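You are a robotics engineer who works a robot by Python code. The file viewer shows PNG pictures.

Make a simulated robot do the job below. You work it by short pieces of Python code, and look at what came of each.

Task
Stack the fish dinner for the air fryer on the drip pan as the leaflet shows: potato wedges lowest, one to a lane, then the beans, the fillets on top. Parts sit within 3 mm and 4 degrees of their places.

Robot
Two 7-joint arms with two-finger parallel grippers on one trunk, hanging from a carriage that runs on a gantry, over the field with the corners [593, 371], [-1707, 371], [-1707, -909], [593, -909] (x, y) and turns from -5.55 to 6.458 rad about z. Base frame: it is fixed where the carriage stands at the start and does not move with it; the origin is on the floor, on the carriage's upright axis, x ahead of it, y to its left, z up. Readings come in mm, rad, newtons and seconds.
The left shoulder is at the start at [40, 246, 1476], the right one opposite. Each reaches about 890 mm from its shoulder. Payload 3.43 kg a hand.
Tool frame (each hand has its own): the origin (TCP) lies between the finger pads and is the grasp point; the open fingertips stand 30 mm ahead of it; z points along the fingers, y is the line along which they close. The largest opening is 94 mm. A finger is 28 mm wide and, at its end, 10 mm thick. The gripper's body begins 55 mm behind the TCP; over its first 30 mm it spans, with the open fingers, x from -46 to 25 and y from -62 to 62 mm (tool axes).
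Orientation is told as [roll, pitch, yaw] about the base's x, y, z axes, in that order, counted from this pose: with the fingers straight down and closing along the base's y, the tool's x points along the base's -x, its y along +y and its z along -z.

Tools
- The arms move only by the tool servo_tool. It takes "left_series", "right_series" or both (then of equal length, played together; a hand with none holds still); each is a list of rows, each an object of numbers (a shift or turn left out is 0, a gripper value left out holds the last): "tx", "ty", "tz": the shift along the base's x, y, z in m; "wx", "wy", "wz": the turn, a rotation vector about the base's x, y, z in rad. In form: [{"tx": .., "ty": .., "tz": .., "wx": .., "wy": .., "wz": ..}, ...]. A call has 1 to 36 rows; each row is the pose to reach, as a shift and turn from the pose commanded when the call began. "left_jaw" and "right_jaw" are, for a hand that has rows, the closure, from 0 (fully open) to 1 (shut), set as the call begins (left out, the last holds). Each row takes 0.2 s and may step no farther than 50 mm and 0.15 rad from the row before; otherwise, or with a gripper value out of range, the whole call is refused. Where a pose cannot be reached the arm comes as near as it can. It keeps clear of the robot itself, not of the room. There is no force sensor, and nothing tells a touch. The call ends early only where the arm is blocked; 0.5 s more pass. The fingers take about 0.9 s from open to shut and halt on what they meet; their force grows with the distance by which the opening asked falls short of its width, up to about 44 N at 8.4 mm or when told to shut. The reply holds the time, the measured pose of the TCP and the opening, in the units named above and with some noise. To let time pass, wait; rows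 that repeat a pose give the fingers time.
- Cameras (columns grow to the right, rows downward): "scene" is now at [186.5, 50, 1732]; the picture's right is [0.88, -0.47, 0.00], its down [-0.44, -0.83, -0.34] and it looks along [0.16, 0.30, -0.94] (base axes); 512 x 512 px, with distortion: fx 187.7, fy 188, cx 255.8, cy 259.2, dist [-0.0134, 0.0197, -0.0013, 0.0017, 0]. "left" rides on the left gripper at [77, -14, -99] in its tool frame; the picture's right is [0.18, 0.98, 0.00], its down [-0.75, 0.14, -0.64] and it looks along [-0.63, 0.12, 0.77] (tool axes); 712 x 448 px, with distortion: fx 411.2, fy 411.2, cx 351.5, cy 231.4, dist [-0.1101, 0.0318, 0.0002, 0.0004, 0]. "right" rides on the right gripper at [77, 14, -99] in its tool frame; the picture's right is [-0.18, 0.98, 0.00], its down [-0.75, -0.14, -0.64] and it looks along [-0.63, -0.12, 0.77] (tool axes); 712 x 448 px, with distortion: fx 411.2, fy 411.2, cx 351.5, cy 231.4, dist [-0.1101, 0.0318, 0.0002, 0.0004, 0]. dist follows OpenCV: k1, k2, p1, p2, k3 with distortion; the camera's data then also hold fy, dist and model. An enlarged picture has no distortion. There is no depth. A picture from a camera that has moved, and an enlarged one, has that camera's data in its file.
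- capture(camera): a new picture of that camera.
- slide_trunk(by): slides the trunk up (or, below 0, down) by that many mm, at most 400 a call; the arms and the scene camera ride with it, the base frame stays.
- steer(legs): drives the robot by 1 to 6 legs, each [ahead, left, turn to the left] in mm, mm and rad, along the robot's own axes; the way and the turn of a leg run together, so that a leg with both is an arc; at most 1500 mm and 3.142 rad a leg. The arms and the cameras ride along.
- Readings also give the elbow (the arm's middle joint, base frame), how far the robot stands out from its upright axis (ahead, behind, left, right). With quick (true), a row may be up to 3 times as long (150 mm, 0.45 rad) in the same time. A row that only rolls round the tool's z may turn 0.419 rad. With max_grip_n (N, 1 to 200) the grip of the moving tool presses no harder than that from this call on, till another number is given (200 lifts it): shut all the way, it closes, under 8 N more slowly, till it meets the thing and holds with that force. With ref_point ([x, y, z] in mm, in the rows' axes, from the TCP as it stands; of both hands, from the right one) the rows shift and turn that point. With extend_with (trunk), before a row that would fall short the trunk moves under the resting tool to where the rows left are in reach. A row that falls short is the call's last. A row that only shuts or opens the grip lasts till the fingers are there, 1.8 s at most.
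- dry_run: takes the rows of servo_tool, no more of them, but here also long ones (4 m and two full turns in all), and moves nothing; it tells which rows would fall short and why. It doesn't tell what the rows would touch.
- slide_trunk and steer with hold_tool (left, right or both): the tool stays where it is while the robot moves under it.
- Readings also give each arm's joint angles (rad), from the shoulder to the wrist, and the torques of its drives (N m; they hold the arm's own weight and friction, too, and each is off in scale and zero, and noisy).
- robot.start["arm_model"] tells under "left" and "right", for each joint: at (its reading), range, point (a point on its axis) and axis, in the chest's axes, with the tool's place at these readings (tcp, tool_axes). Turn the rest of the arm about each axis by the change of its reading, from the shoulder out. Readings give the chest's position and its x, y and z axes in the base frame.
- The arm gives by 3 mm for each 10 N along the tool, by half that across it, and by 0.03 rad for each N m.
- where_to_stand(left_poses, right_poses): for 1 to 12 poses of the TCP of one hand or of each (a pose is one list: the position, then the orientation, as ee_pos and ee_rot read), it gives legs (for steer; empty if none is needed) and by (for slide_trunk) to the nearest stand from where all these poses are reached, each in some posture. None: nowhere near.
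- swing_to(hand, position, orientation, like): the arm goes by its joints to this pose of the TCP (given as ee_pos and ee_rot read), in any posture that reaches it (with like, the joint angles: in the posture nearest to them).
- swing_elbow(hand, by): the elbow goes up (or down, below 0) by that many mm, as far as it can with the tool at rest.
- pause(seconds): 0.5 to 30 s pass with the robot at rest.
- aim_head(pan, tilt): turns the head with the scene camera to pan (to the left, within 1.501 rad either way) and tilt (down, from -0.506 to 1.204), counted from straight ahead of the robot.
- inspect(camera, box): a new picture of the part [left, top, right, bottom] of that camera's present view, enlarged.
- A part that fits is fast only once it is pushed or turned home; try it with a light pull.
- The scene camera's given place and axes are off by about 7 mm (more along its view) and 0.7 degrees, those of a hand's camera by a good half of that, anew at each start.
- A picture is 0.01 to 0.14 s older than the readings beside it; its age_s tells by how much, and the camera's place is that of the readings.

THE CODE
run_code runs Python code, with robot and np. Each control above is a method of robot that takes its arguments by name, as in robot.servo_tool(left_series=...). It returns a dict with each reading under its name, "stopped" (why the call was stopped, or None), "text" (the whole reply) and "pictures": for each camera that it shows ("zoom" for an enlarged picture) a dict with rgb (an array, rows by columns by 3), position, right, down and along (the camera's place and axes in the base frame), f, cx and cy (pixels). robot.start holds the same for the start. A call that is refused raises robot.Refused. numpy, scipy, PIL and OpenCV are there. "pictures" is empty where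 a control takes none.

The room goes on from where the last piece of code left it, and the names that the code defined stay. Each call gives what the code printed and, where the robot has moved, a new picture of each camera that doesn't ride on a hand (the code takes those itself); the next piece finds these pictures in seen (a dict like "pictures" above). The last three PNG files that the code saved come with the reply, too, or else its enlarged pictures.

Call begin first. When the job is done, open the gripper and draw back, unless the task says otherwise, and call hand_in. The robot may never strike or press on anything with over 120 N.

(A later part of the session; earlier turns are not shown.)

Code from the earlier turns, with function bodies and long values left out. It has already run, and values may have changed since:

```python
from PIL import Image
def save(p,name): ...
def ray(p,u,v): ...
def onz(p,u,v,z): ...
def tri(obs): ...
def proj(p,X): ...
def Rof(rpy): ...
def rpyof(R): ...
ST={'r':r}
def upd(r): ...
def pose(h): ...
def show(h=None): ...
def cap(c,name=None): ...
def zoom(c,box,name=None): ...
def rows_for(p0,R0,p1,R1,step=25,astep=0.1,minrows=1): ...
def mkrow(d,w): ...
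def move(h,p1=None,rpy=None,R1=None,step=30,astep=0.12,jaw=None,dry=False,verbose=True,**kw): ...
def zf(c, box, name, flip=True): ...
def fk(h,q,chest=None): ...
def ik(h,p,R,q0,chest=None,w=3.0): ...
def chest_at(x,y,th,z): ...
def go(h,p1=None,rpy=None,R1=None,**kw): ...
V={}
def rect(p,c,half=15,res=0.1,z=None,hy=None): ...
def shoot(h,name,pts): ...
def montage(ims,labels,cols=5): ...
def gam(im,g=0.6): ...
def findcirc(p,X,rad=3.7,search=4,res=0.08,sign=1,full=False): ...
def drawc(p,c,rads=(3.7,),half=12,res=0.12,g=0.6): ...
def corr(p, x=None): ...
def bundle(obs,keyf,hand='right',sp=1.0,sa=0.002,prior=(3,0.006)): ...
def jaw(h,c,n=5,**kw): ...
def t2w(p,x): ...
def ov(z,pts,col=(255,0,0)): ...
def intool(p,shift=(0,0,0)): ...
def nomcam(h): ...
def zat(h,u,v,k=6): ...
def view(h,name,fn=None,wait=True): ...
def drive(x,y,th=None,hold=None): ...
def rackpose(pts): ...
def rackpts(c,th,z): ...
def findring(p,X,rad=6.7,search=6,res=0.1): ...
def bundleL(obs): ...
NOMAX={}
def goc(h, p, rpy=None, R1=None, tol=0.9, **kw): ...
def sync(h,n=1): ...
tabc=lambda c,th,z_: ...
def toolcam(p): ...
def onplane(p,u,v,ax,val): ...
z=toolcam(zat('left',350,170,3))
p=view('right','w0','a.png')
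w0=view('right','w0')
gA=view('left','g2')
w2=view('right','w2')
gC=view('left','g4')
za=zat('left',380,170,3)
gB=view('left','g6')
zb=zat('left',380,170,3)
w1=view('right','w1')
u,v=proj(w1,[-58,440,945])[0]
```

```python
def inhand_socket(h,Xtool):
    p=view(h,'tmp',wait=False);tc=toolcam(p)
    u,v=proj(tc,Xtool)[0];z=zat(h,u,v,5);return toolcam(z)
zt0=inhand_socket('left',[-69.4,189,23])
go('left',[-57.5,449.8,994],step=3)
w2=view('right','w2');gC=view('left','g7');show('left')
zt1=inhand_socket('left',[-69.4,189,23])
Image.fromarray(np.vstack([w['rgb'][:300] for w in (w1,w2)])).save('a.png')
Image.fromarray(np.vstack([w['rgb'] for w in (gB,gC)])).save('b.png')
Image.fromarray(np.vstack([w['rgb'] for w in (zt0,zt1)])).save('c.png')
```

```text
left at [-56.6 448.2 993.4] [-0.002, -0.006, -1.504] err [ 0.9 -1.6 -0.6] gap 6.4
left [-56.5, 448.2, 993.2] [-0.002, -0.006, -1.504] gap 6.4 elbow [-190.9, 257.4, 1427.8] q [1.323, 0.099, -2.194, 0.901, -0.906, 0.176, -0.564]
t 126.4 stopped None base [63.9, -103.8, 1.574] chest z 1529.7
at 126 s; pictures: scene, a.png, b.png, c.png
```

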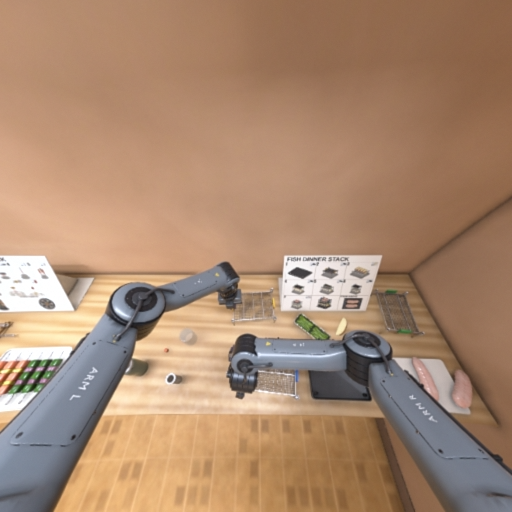

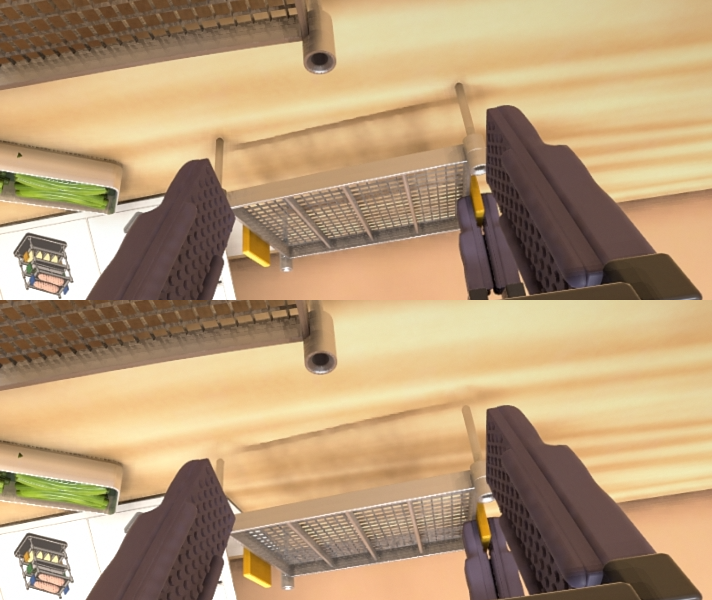

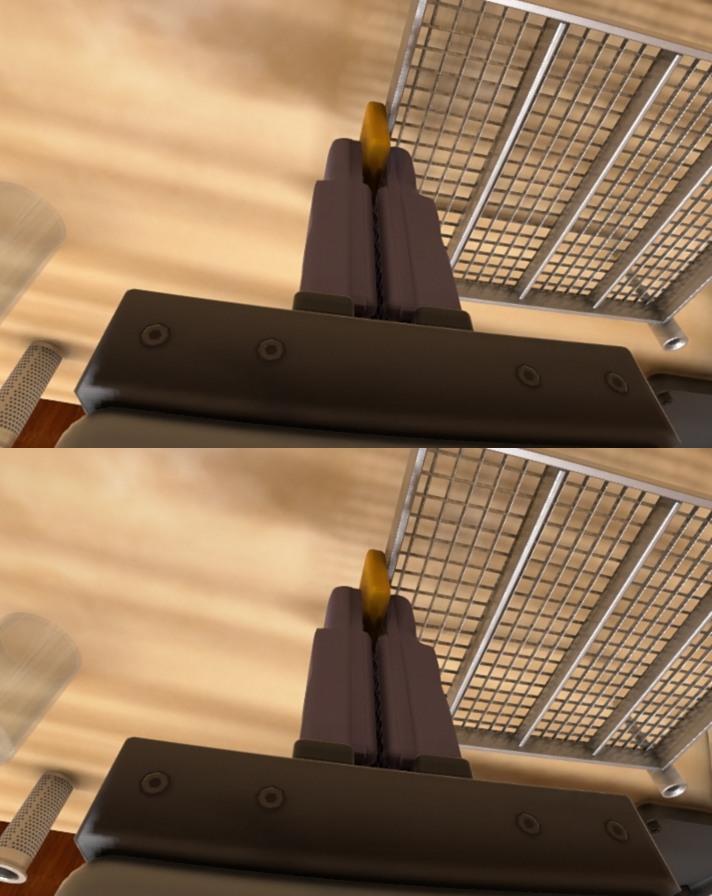

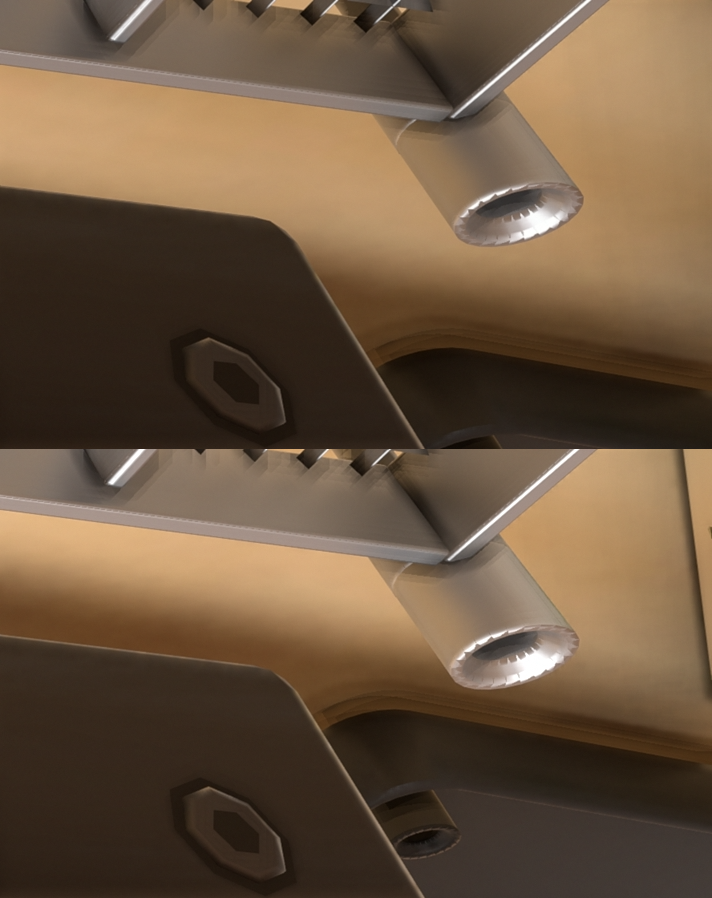

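```python
a0=onplane(zt0,518,214,2,24.1);print(a0)
o,d=ray(zt1,515,207);print(onplane(zt1,515,207,1,a0[1]))
go('right',[250,230,1080],[0,0,np.pi-0.6],step=30)
go('right',[400,200,1090],[0,0,np.pi-0.3],step=30)
go('left',[-57.5,449.8,1085],step=12)
go('left',[-40,330,1085],[0,0,-np.pi/2],step=15)
show()
for b in [(300,-200),(250,-200),(350,-200),(300,-150)]:
    ch=chest_at(*b,np.pi/2,1530)
    print(b,ik('left',np.array([286,191,975.]),Rof([0,0,-np.pi/2]),np.array(ST['r']['left_joint angles']),ch),ik('left',np.array([286,191,1110.]),Rof([0,0,-np.pi/2]),np.array(ST['r']['left_joint angles']),ch))
    print('   ',ik('right',np.array([620,190,1030.]),Rof([0,-0.3,np.pi]),np.array(ST['r']['right_joint angles']),ch))
```

```text
[-68.69290365 190.90376035  24.1       ]
[-68.45871184 190.90376035  24.92723632]
right at [ 249.4  226.6 1080.4] [-0.001, -0.005, 2.542] err [-0.6 -3.4  0.4] gap 94.0
right at [ 398.   200.6 1090.4] [-0.001, -0.009, 2.842] err [-2.   0.6  0.4] gap 94.0
left at [ -57.7  448.1 1084.5] [-0.002, -0.006, -1.504] err [-0.2 -1.7 -0.5] gap 6.4
left at [ -39.6  328.8 1085.2] [0.002, -0.005, -1.572] err [ 0.4 -1.2  0.2] gap 6.4
left [-39.6, 328.8, 1085.2] [0.002, -0.005, -1.572] gap 6.4 elbow [-278.4, 259.7, 1495.8] q [1.503, 0.361, -2.058, 1.681, -1.066, -0.113, -0.269]
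right [398.0, 200.5, 1090.4] [-0.002, -0.006, 2.84] gap 94.0 elbow [617.5, 64.9, 1475.6] q [1.251, 1.241, -1.848, 2.145, -1.114, -0.391, 1.129]
t 134.8 stopped None base [63.9, -103.8, 1.574] chest z 1529.4
(300, -200) (array([ 1.25,  0.07, -2.12,  1.38, -0.96, -0.22, -0.24]), np.float64(0.0), array([  56.,  157., 1407.])) (array([ 1.5 ,  0.16, -1.98,  1.72, -1.16, -0.13, -0.03]), np.float64(0.0), array([  27.,  177., 1494.]))
    (array([ 1.17,  1.1 , -1.86,  1.73, -0.8 , -0.01,  0.54]), np.float64(0.0), array([ 835.,    3., 1452.]))
(250, -200) (array([ 1.22, -0.07, -2.1 ,  1.25, -0.99, -0.18, -0.21]), np.float64(0.0), array([  53.,  151., 1401.])) (array([ 1.48,  0.03, -1.96,  1.59, -1.18, -0.1 , -0.  ]), np.float64(0.0), array([  24.,  177., 1488.]))
    (array([ 1.19,  1.17, -1.87,  1.66, -0.8 ,  0.07,  0.44]), np.float64(0.0), array([ 796.,  -14., 1461.]))
(350, -200) (array([ 1.27,  0.2 , -2.14,  1.49, -0.92, -0.24, -0.28]), np.float64(0.0), array([  61.,  157., 1415.])) (array([ 1.52,  0.3 , -2.01,  1.82, -1.14, -0.16, -0.08]), np.float64(0.0), array([  30.,  171., 1500.]))
    (array([ 1.16,  1.02, -1.84,  1.77, -0.8 , -0.09,  0.64]), np.float64(0.0), array([ 869.,   23., 1441.]))
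(300, -150) (array([ 1.23,  0.1 , -2.12,  1.53, -0.97, -0.32, -0.13]), np.float64(0.0), array([  48.,  204., 1400.])) (array([ 1.48,  0.16, -1.99,  1.87, -1.18, -0.2 ,  0.11]), np.float64(0.0), array([  27.,  227., 1488.]))
    (array([ 1.14,  1.2 , -1.89,  1.87, -0.75, -0.09,  0.54]), np.float64(0.0), array([ 851.,   22., 1458.]))
at 135 s; pictures: scene
```

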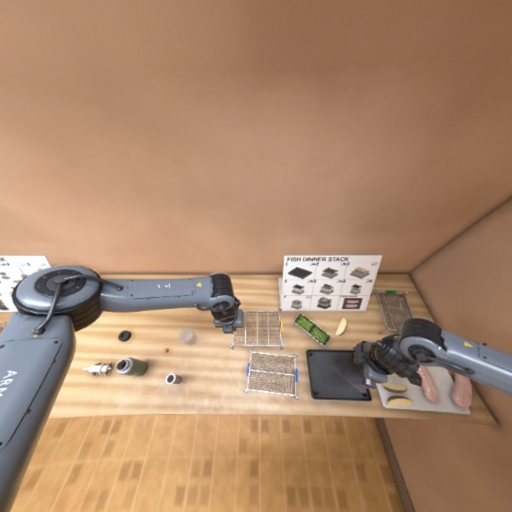

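```python
drive(250,-170,np.pi/2)
go('right',[640,190,1070],[0,-0.1,np.pi-0.17],step=25)
go('left',[250,300,1085],[0,0,-np.pi/2],step=15)
PS={'A':[476,119,902],'B':[286,121.5,902],'C':[477.5,258,902],'D':[287.5,260.5,902]}
OBS=[]
shoot('left','m1',PS)
go('left',[330,290,1050],[0,0,-np.pi/2],step=15)
shoot('left','m2',PS)
shoot('right','m3',PS)
show()
Image.fromarray(np.vstack([V[n]['rgb'] for n in ['m1','m2','m3']])).save('b.png')
for o in OBS:
    o['c'],o['s']=findcirc(o['z'],o['X'],search=7); o['uv']=proj(o['z'],o['c'])[0]; print(o['view'],o['pt'],(o['c']).round(2),round(o['s'],2))
Image.fromarray(montage([drawc(o['z'],o['c']) for o in OBS],[f"{i} {o['view']} {o['pt']}" for i,o in enumerate(OBS)])).save('a.png')
```

```text
left [149.4, 265.1, 1086.0] [0.002, -0.005, -1.571] gap 6.4 elbow [-86.7, 199.5, 1492.6] q [1.503, 0.361, -2.058, 1.681, -1.068, -0.113, -0.267]
right [586.2, 137.3, 1090.2] [-0.002, -0.006, 2.84] gap 94.0 elbow [807.9, -1.6, 1478.5] q [1.251, 1.241, -1.848, 2.145, -1.114, -0.391, 1.129]
t 136.8 stopped None base [253.5, -167.8, 1.575] chest z 1529.6
right at [ 640.7  189.  1069.3] [0.003, -0.101, 2.968] err [ 0.7 -1.  -0.7] gap 94.0
left at [ 249.6  299.3 1084.7] [0.003, 0.004, -1.571] err [-0.4 -0.7 -0.3] gap 6.4
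left at [ 330.7  289.6 1049.8] [-0.002, 0.003, -1.569] err [ 0.7 -0.4 -0.2] gap 6.4
left [330.7, 289.9, 1050.2] [0.0, 0.003, -1.569] gap 6.4 elbow [97.9, 185.9, 1445.7] q [1.351, -0.192, -2.028, 1.044, -1.107, 0.01, -0.284]
right [640.7, 189.0, 1069.4] [0.001, -0.1, 2.968] gap 94.0 elbow [810.1, -10.2, 1481.6] q [1.23, 1.278, -1.824, 1.883, -0.974, -0.185, 0.707]
t 143.2 stopped None base [253.8, -167.9, 1.575] chest z 1529.6
m1 A [470.7  114.46 902.  ] 0.27
m1 B [279.82 128.   902.  ] 0.1
m1 C [472.04 262.66 902.  ] 0.22
m1 D [288.6  259.64 902.  ] 0.18
m2 A [477.18 125.98 902.  ] 0.05
m2 B [285.5 120.8 902. ] 0.68
m2 C [474.28 256.18 902.  ] 0.29
m2 D [286.6  257.88 902.  ] 0.43
m3 A [475.58 121.58 902.  ] 0.16
m3 C [473.56 256.58 902.  ] 0.82
at 143 s; pictures: scene, b.png, a.png
```

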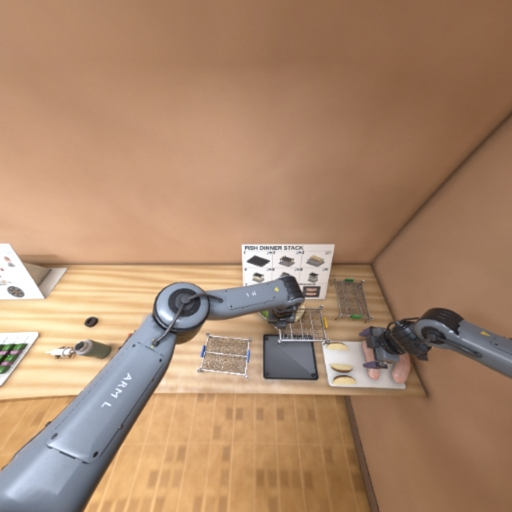

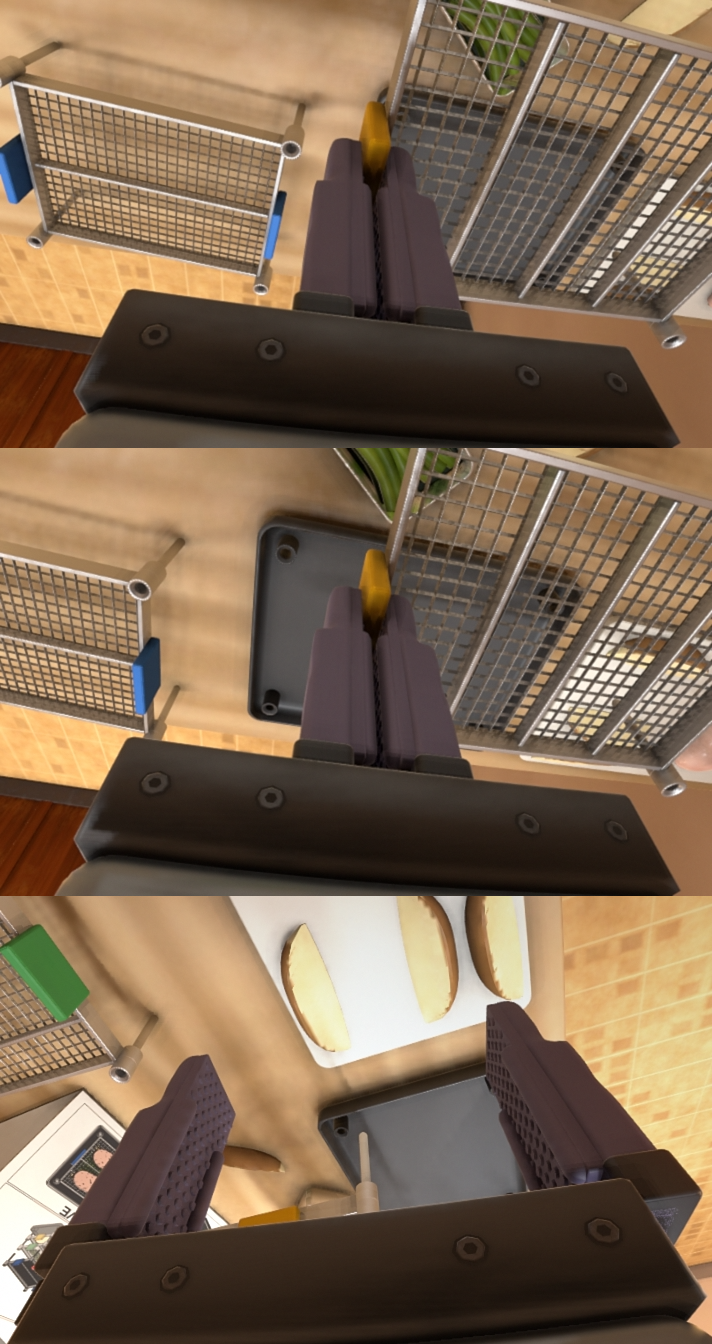

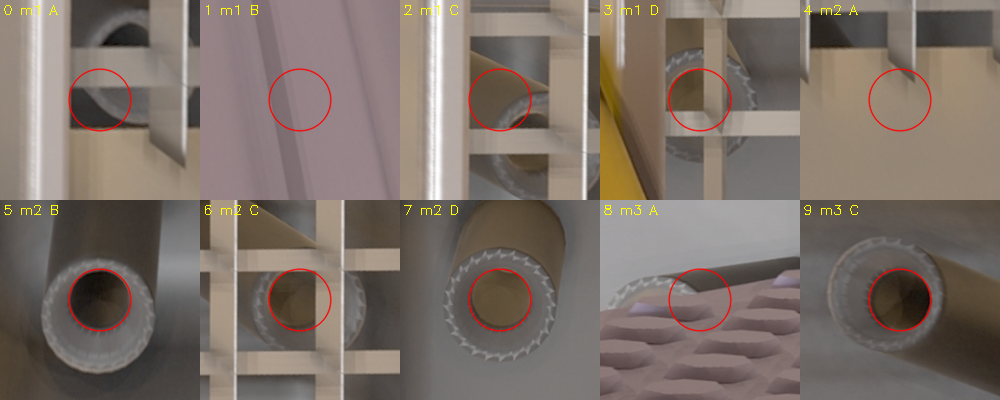

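```python
go('left',[285.3,187,1030],[0,0,-np.pi/2-0.012],step=15)
go('left',[285.3,187,1001],step=6)
go('right',[610,175,1020],[0,-0.25,np.pi-0.17],step=25)
p=view('right','h1','a.png')
def zpt(h,p,X,k=6):
    u,v=proj(p,X)[0]; return zat(h,u,v,k)
HZ={k:zpt('right',p,np.array(PS[k])+[0,0,5]) for k in 'ABCD'}
Image.fromarray(montage([gam(HZ[k]['rgb'][::-1,::-1],.7) for k in 'BDAC'],list('BDAC'),2)).save('b.png');show()
```

```text
left at [ 284.4  188.  1029.6] [0.004, 0.001, -1.584] err [-0.9  1.  -0.4] gap 6.4
left at [ 283.9  187.4 1001.5] [0.003, 0.001, -1.584] err [-1.4  0.4  0.5] gap 6.4
right at [ 610.7  174.4 1019.2] [0.001, -0.246, 2.968] err [ 0.7 -0.6 -0.8] gap 94.0
left [284.3, 187.2, 1001.4] [0.004, 0.001, -1.584] gap 6.4 elbow [40.6, 185.5, 1417.3] q [1.267, -0.023, -2.086, 1.445, -1.03, -0.241, -0.106]
right [610.8, 174.3, 1019.4] [-0.001, -0.246, 2.968] gap 94.0 elbow [807.3, -11.5, 1455.1] q [1.082, 1.244, -1.85, 1.826, -0.717, -0.124, 0.627]
t 148.0 stopped None base [253.8, -167.9, 1.575] chest z 1530.6
at 148 s; pictures: scene, a.png, b.png
```

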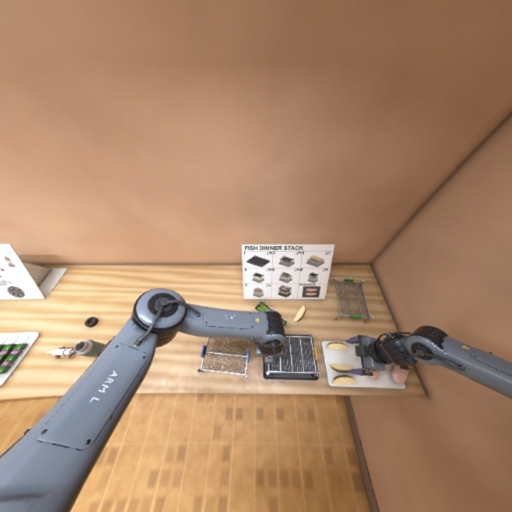

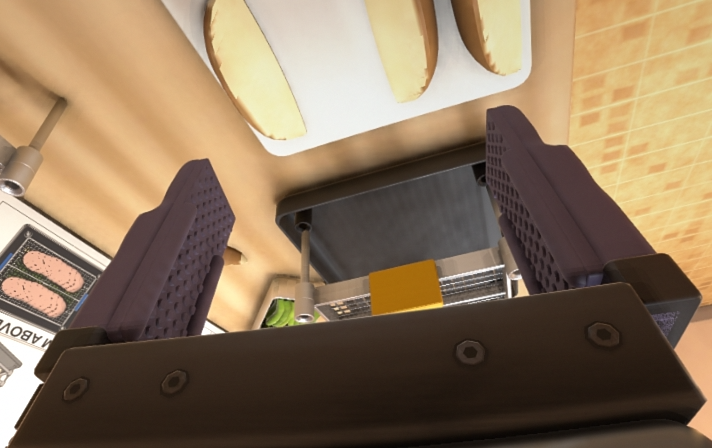

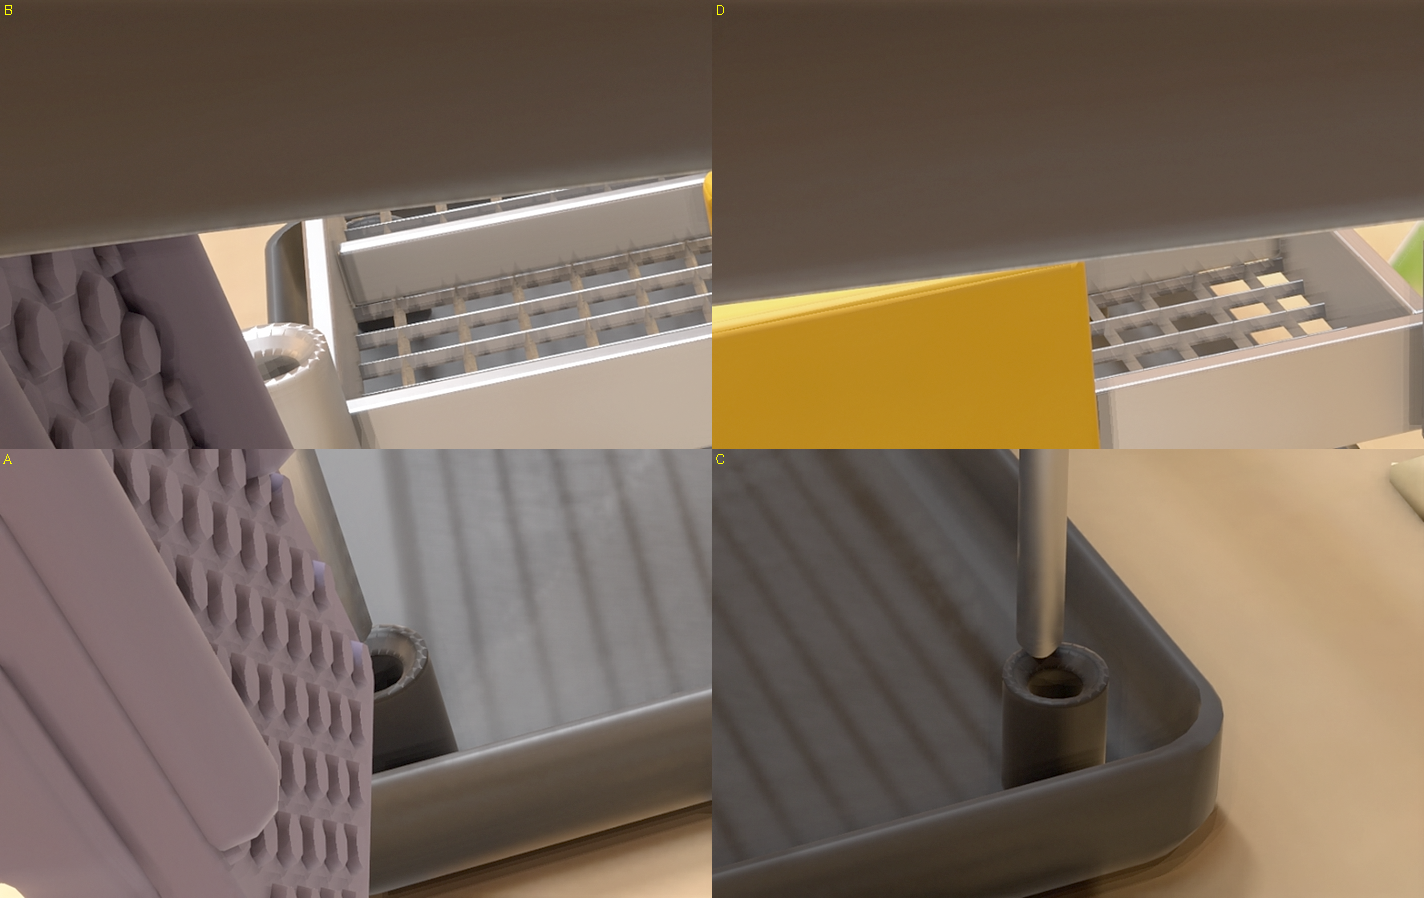

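```python
go('right',[530,50,1000],[0,-0.25,np.pi/2+0.55],step=25);show('right')
p=view('right','h2','a.png')
HZ2={k:zpt('right',p,np.array(PS[k])+[0,0,5]) for k in 'ABCD'}
Image.fromarray(montage([gam(HZ2[k]['rgb'][::-1,::-1],.7) for k in 'DCBA'],list('DCBA'),2)).save('b.png')
```

```text
right at [ 529.2   49.4 1000.2] [-0.003, -0.249, 2.12] err [-0.8 -0.6  0.2] gap 94.0
right [529.2, 49.4, 1000.2] [-0.003, -0.249, 2.12] gap 94.0 elbow [810.8, -45.8, 1432.4] q [0.794, 1.265, -1.967, 2.189, -0.246, -0.733, 1.349]
t 150.0 stopped None base [253.8, -167.9, 1.575] chest z 1529.3
at 150 s; pictures: scene, a.png, b.png
```

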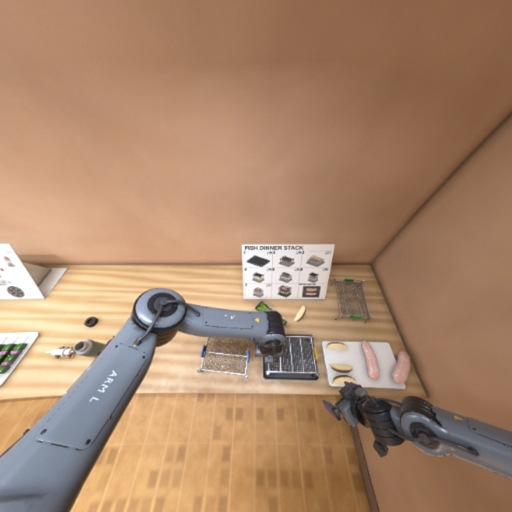

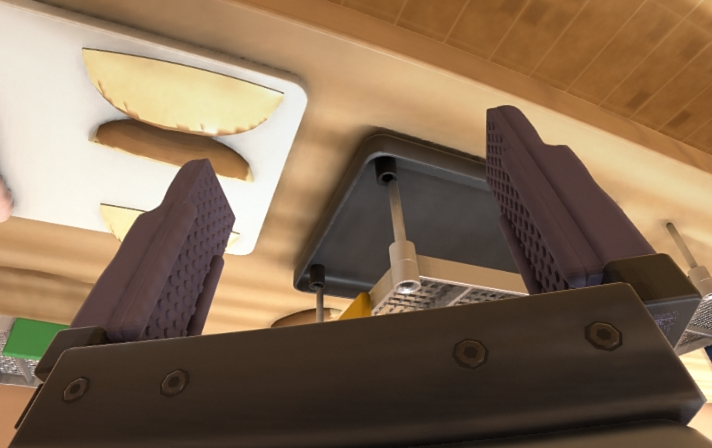

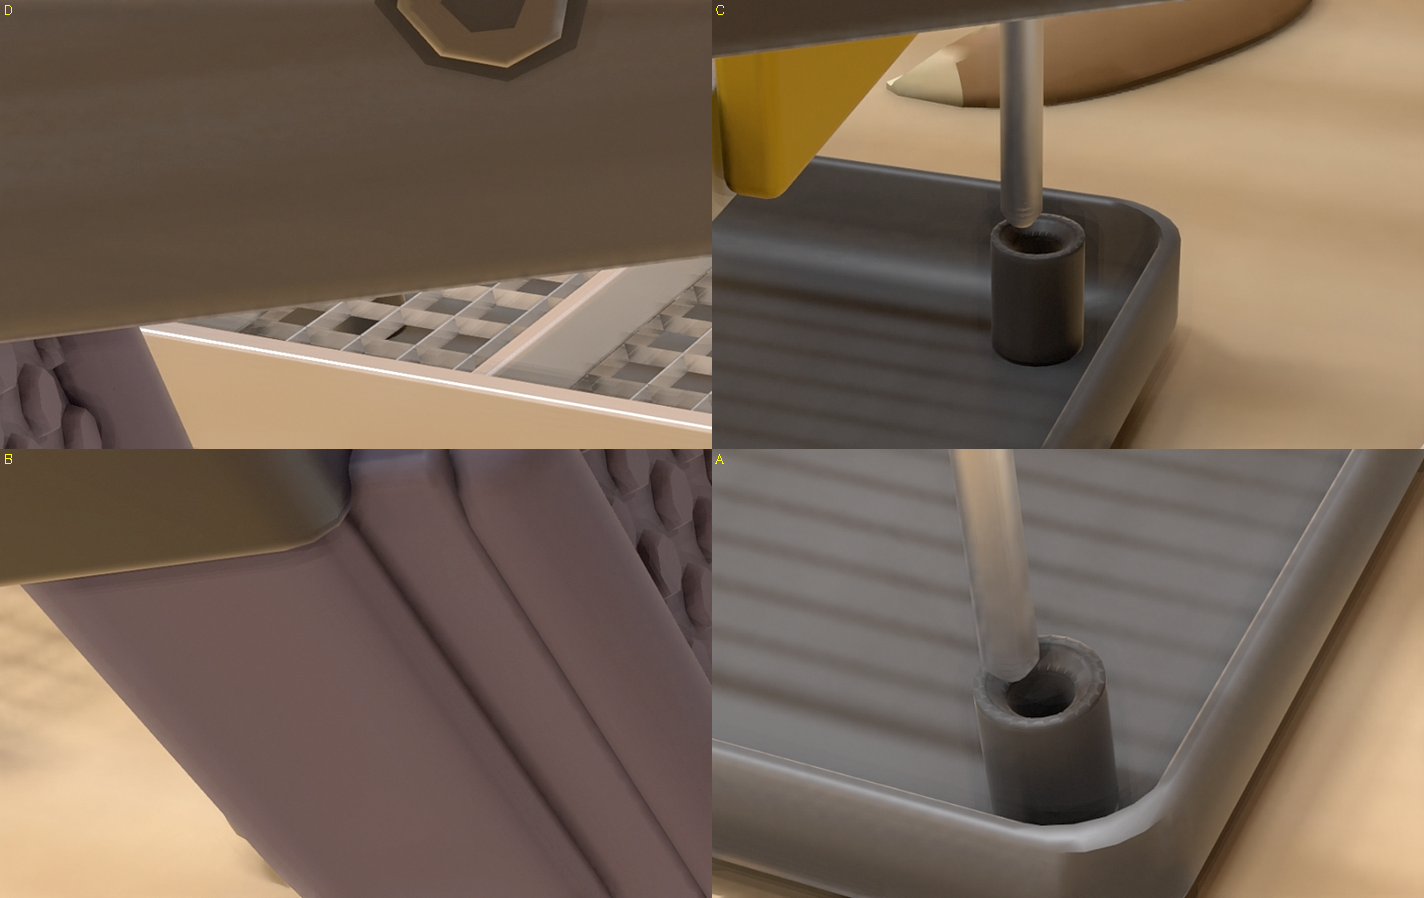

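```python
fl=lambda u,v:(711-u,448-v)
s=tri([(HZ['C'],*fl(343.5,225)),(HZ2['C'],*fl(326.5,235))]);l=tri([(HZ['C'],*fl(329,196)),(HZ2['C'],*fl(309.5,215))]);print(s,l,l[0]-s[0])
print(onz(HZ2['A'],*fl(299,211),l[0][2])-onz(HZ2['A'],*fl(328,232),s[0][2]))
```

```text
(array([473.68464291, 258.66064052, 904.70501092]), [0.4, 0.4]) (array([471.44910581, 257.56577101, 908.19467477]), [0.4, 0.4]) [-2.2355371  -1.09486951  3.48966385]
[-2.23576504 -1.38376042  3.48966385]
at 150 s; pictures: none, as the robot has not moved
```

```python
go('left',[287.5,188.0,1001],step=3)
ims=[];lab=[]
def snap(tag):
    p=view('right','tmp');z=zpt('right',p,[474,119,925],3);ims.append(gam(z['rgb'][::-1,::-1],.7)[:,180:540]);lab.append(tag);print(tag,ST['r']['left_ee_pos'],ST['r']['left_ee_rot'],ST['r']['left_joint torques'])
snap('1001')
for z_ in [995,990,986]:
    go('left',[287.5,188.0,z_],step=2,verbose=False);snap(str(z_))
Image.fromarray(montage(ims,lab,4)).save('a.png')
```

```text
left at [ 288.   187.2 1001.6] [0.004, 0.001, -1.584] err [ 0.5 -0.8  0.6] gap 6.4
1001 [287.9, 187.3, 1001.6] [0.004, 0.001, -1.584] [13.47, -1.92, 11.29, 3.83, 0.1, -0.07, 0.14]
995 [287.7, 188.5, 996.1] [0.004, 0.001, -1.584] [13.34, -2.61, 11.57, 3.21, 0.09, -0.14, 0.16]
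990 [286.7, 188.7, 989.3] [0.004, 0.003, -1.584] [12.83, -2.59, 11.22, 3.97, 0.05, 0.02, 0.1]
986 [286.8, 187.3, 987.2] [0.004, 0.003, -1.584] [13.03, -2.22, 11.2, 3.9, 0.05, 0.01, 0.12]
at 155 s; pictures: scene, a.png
```

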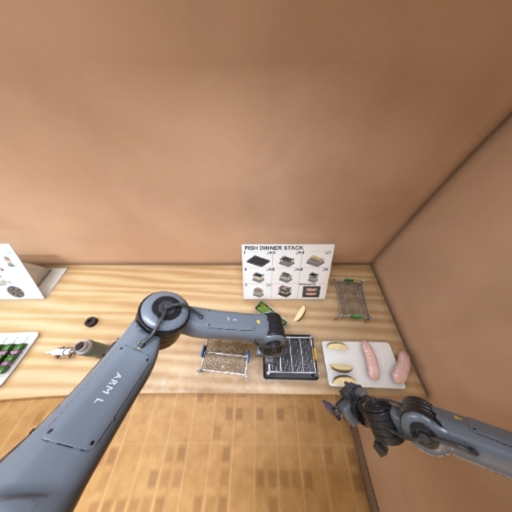

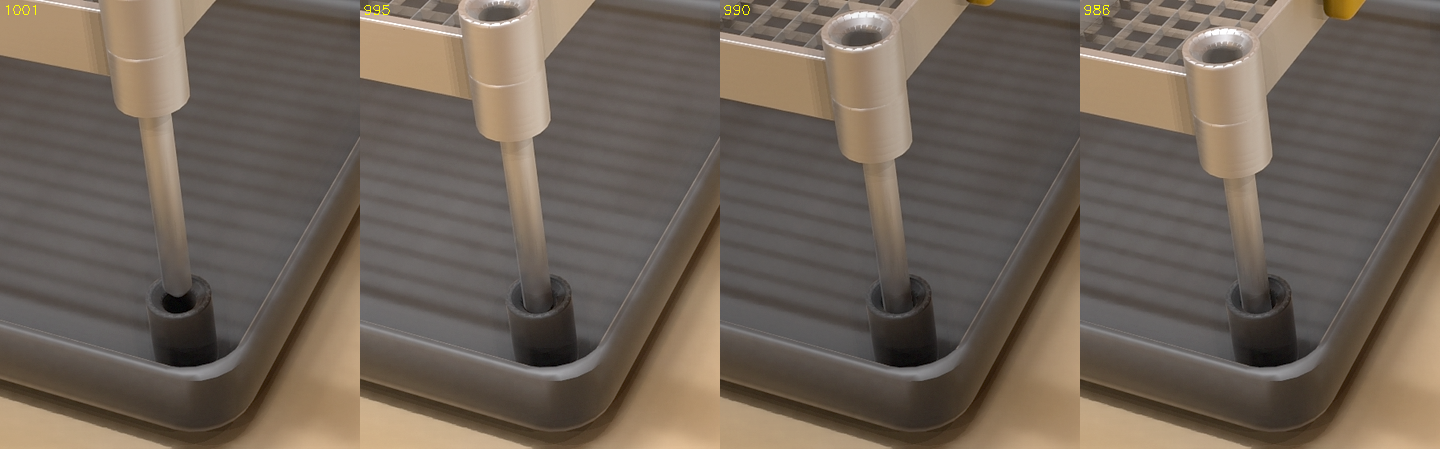

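```python
ims=[];lab=[]
for z_ in [984,982,980,978.5]:
    go('left',[287.5,188.0,z_],step=2,verbose=False);snap(str(z_))
Image.fromarray(montage(ims,lab,4)).save('a.png')
```

```text
984 [286.8, 189.5, 985.0] [0.003, 0.003, -1.584] [12.88, -2.15, 11.53, 3.72, 0.19, 0.01, 0.12]
982 [286.3, 188.2, 983.9] [0.004, 0.003, -1.584] [12.79, -3.0, 11.31, 3.46, 0.03, -0.03, 0.15]
980 [286.2, 187.6, 980.8] [0.003, 0.003, -1.582] [12.87, -2.86, 10.9, 3.42, -0.12, 0.03, 0.13]
978.5 [286.1, 187.9, 980.0] [0.003, -0.001, -1.582] [12.33, -2.69, 9.81, 3.76, -0.03, -0.09, 0.1]
at 160 s; pictures: scene, a.png
```

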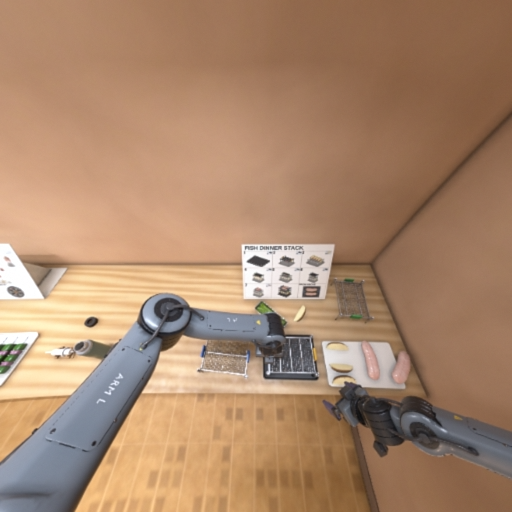

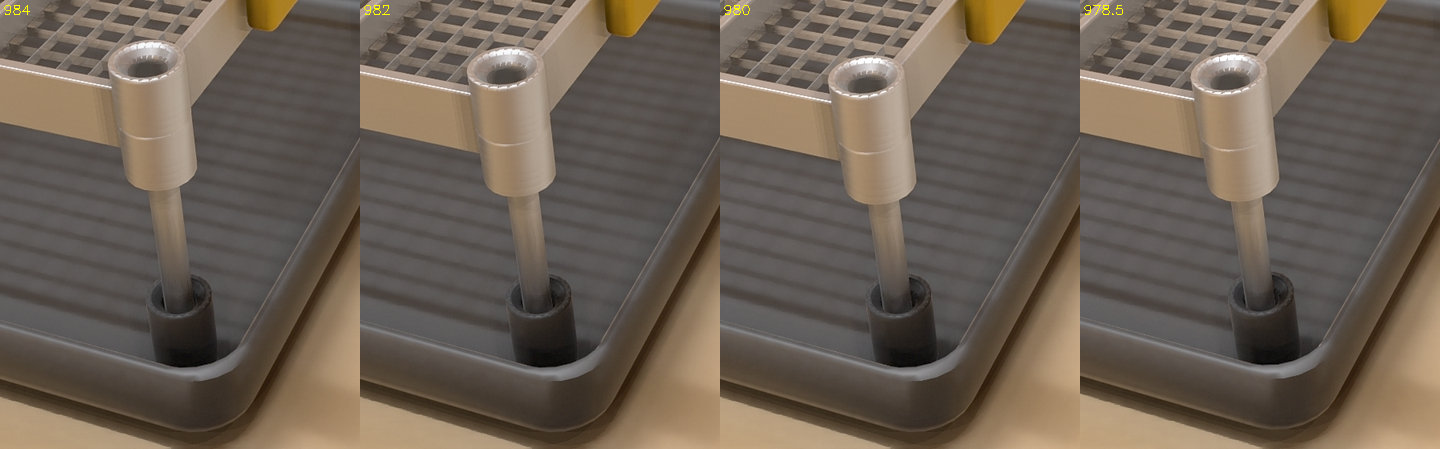

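```python
ims=[];lab=[]
go('left',[287.3,188.0,979.5],step=2,verbose=False)
jaw('left',0.75,n=5);snap('open')
go('left',[287.3,188.0,1040],step=10);snap('up')
Image.fromarray(montage(ims,lab,4)).save('a.png')
jaw('left',0,n=3)
go('left',[360,255,1085],[0,0.05,-np.pi/2+0.17],step=20)
p=view('left','r1','b.png')
```

```text
left gap 23.3 None
open [286.2, 187.6, 979.9] [0.003, -0.001, -1.582] [12.76, -2.3, 10.32, 3.2, -0.02, -0.15, 0.15]
left at [ 285.9  188.4 1039.9] [0.003, -0.001, -1.582] err [-1.4  0.4 -0.1] gap 23.3
up [286.3, 188.0, 1039.7] [0.003, -0.001, -1.582] [12.58, -1.81, 11.28, 2.8, -0.05, -0.03, 0.15]
left gap 93.3 None
left at [ 357.1  256.  1086.2] [-0.001, 0.049, -1.403] err [-2.9  1.   1.2] gap 93.3
at 168 s; pictures: scene, a.png, b.png
```

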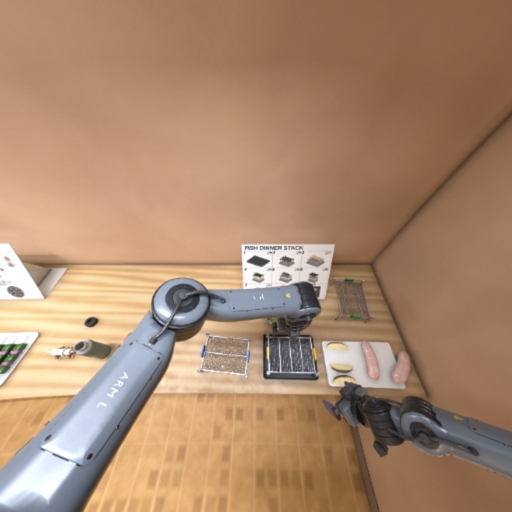

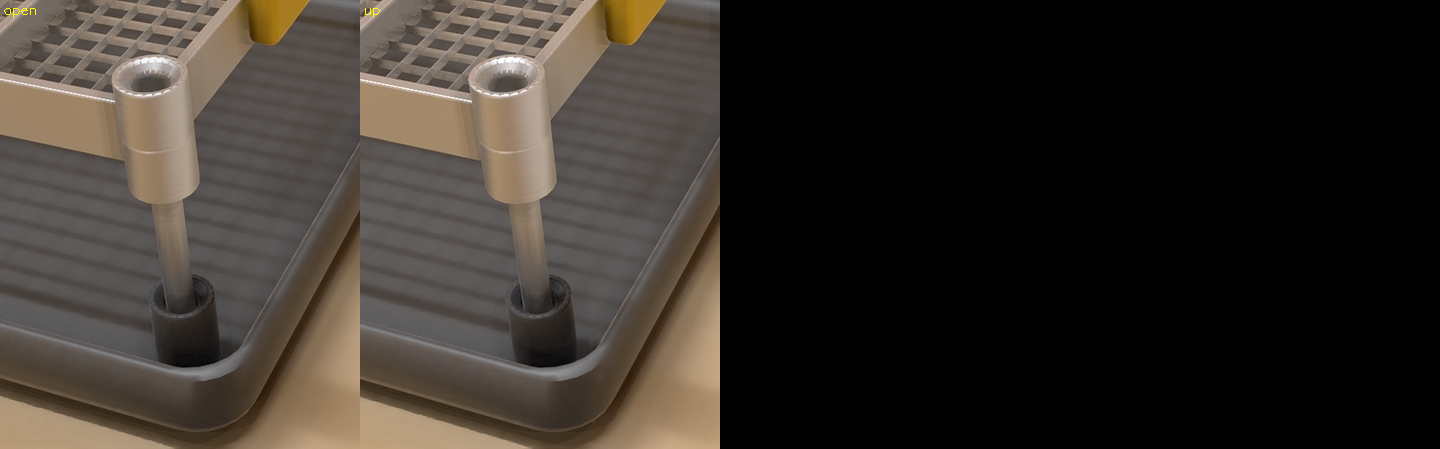

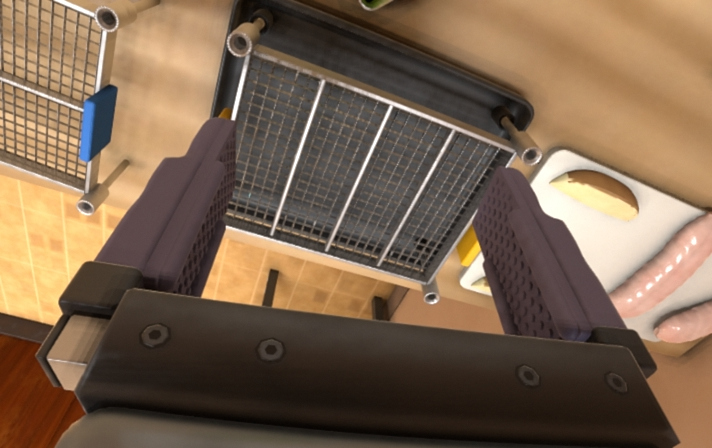

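```python
go('left',[200,200,1120],[0,0,-np.pi/2+0.17],step=30)
go('right',[530,100,1080],[0,-0.1,np.pi/2+0.4],step=30)
go('right',[500,390,1100],[0,-0.6,np.pi/2+0.15],step=30);show('right')
p=view('right','lf1');Image.fromarray(p['rgb'][::-1,::-1]).save('a.png')
```

```text
left at [ 198.8  199.3 1120.4] [-0.001, 0.005, -1.403] err [-1.2 -0.7  0.4] gap 93.3
right at [ 529.2   99.1 1080.5] [-0.002, -0.1, 1.971] err [-0.8 -0.9  0.5] gap 94.0
right at [ 501.   388.8 1098.9] [0.003, -0.599, 1.719] err [ 1.  -1.2 -1.1] gap 94.0
right [501.0, 388.8, 1098.9] [0.003, -0.599, 1.719] gap 94.0 elbow [746.8, 78.8, 1427.5] q [1.119, 0.915, -1.63, 1.724, -0.588, -0.607, 1.897]
t 173.5 stopped None base [253.9, -167.9, 1.575] chest z 1530.6
at 174 s; pictures: scene, a.png
```

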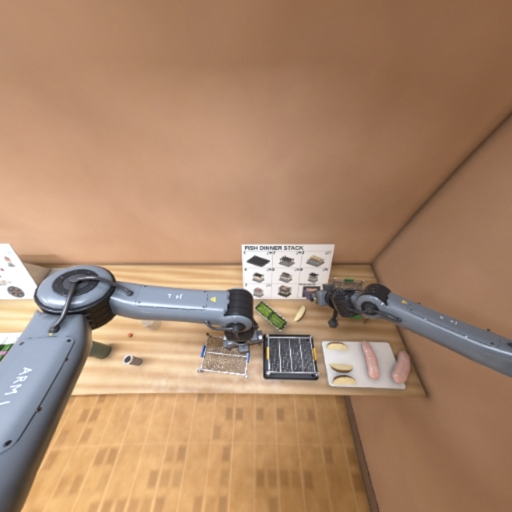

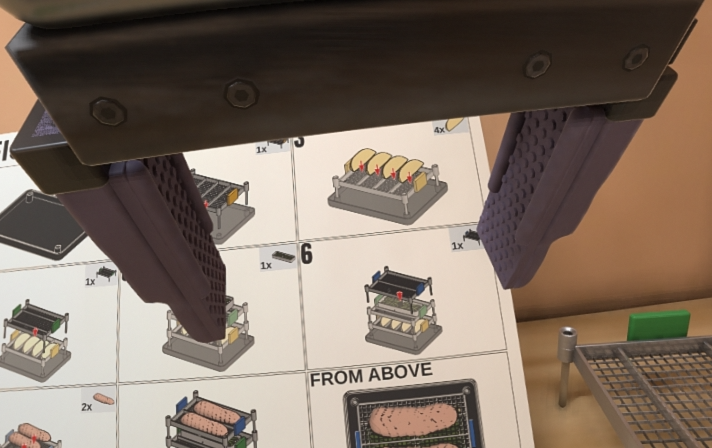

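```python
def zflip(h,u,v,k=6):
    return zat(h,711-u,447-v,k)
LP={}
LP[3]=zflip('right',388,184,5)
Image.fromarray(LP[3]['rgb'][::-1,::-1]).resize((1424,898),Image.LANCZOS).save('a.png')
go('right',[470,385,1060],[0,-0.35,np.pi/2+0.15],step=30)
p=view('right','lf2');Image.fromarray(p['rgb'][::-1,::-1]).save('b.png')
```

```text
right at [ 471.2  384.2 1059.3] [-0.001, -0.35, 1.723] err [ 1.2 -0.8 -0.7] gap 94.0
at 176 s; pictures: scene, a.png, b.png
```

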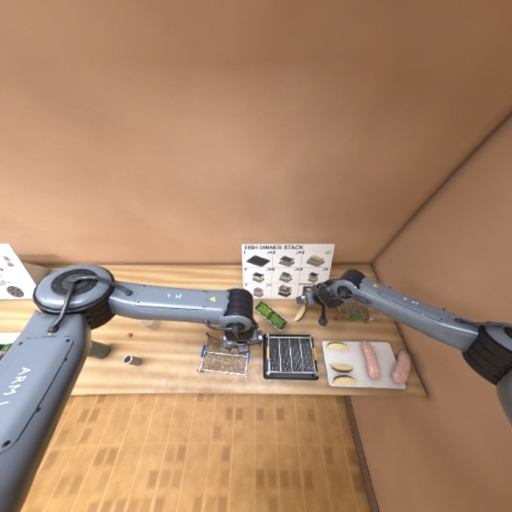

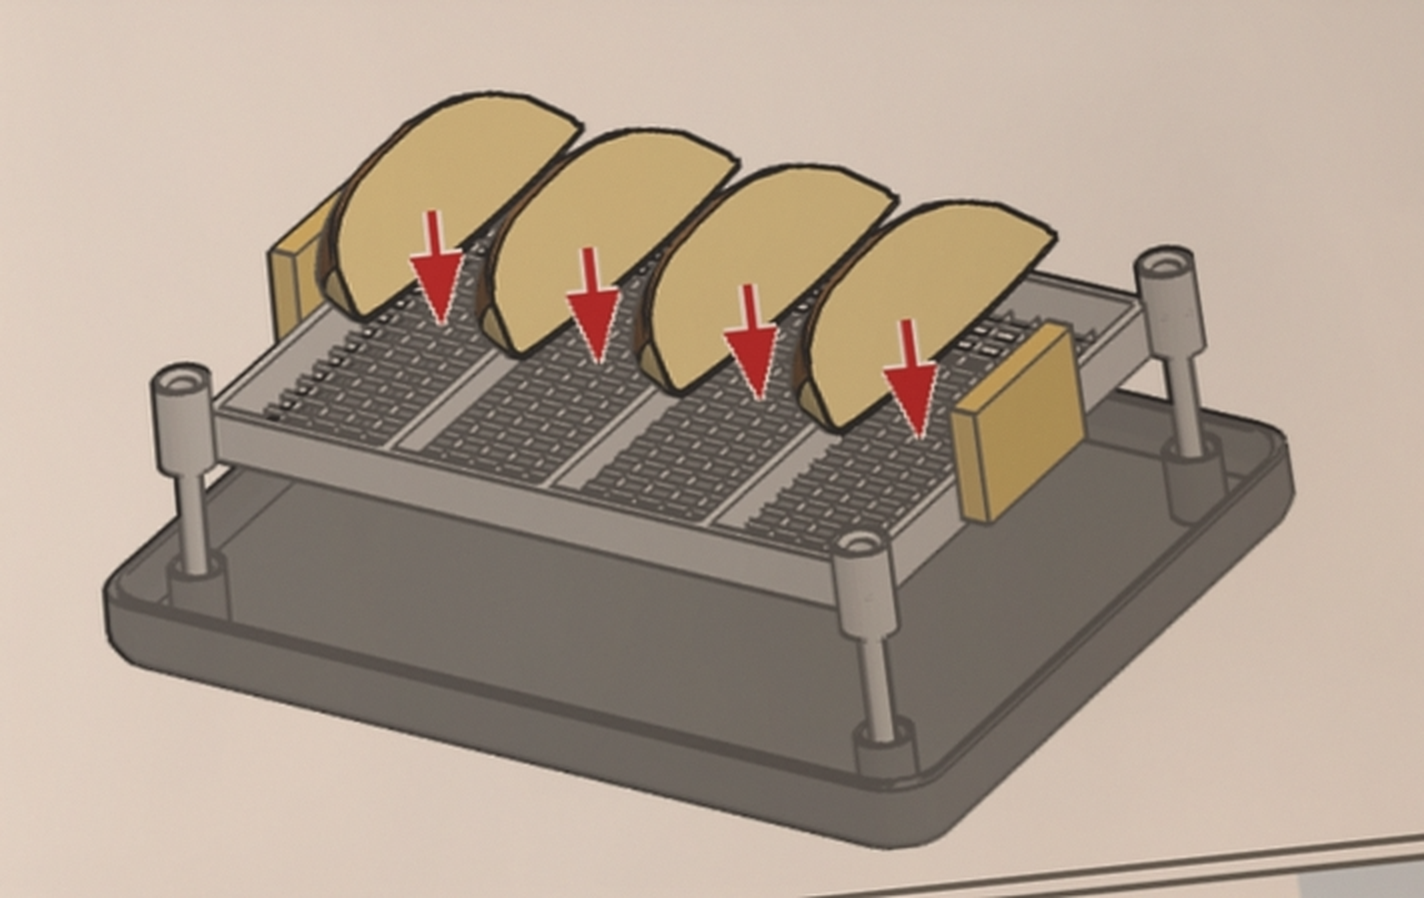

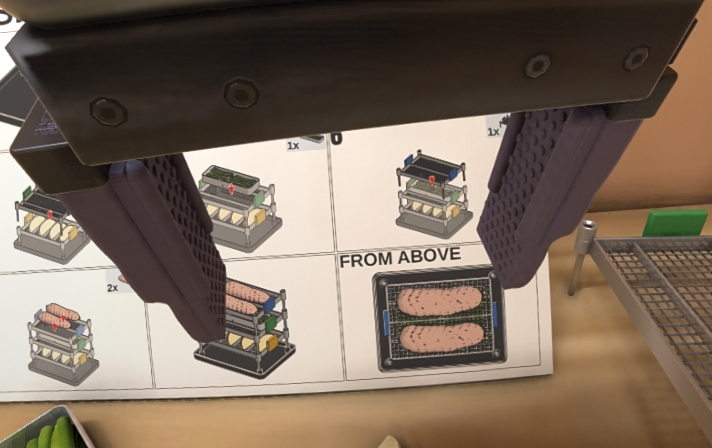

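```python
LP['top']=zflip('right',440,320,4)
Image.fromarray(LP['top']['rgb'][::-1,::-1]).resize((1424,898),Image.LANCZOS).save('a.png')
go('right',[370,385,1060],[0,-0.4,np.pi/2+0.15],step=30)
p=view('right','lf3');Image.fromarray(p['rgb'][::-1,::-1]).save('b.png')
```

```text
right at [ 370.1  382.5 1060.6] [-0.004, -0.398, 1.725] err [ 0.1 -2.5  0.6] gap 94.0
at 177 s; pictures: scene, a.png, b.png
```

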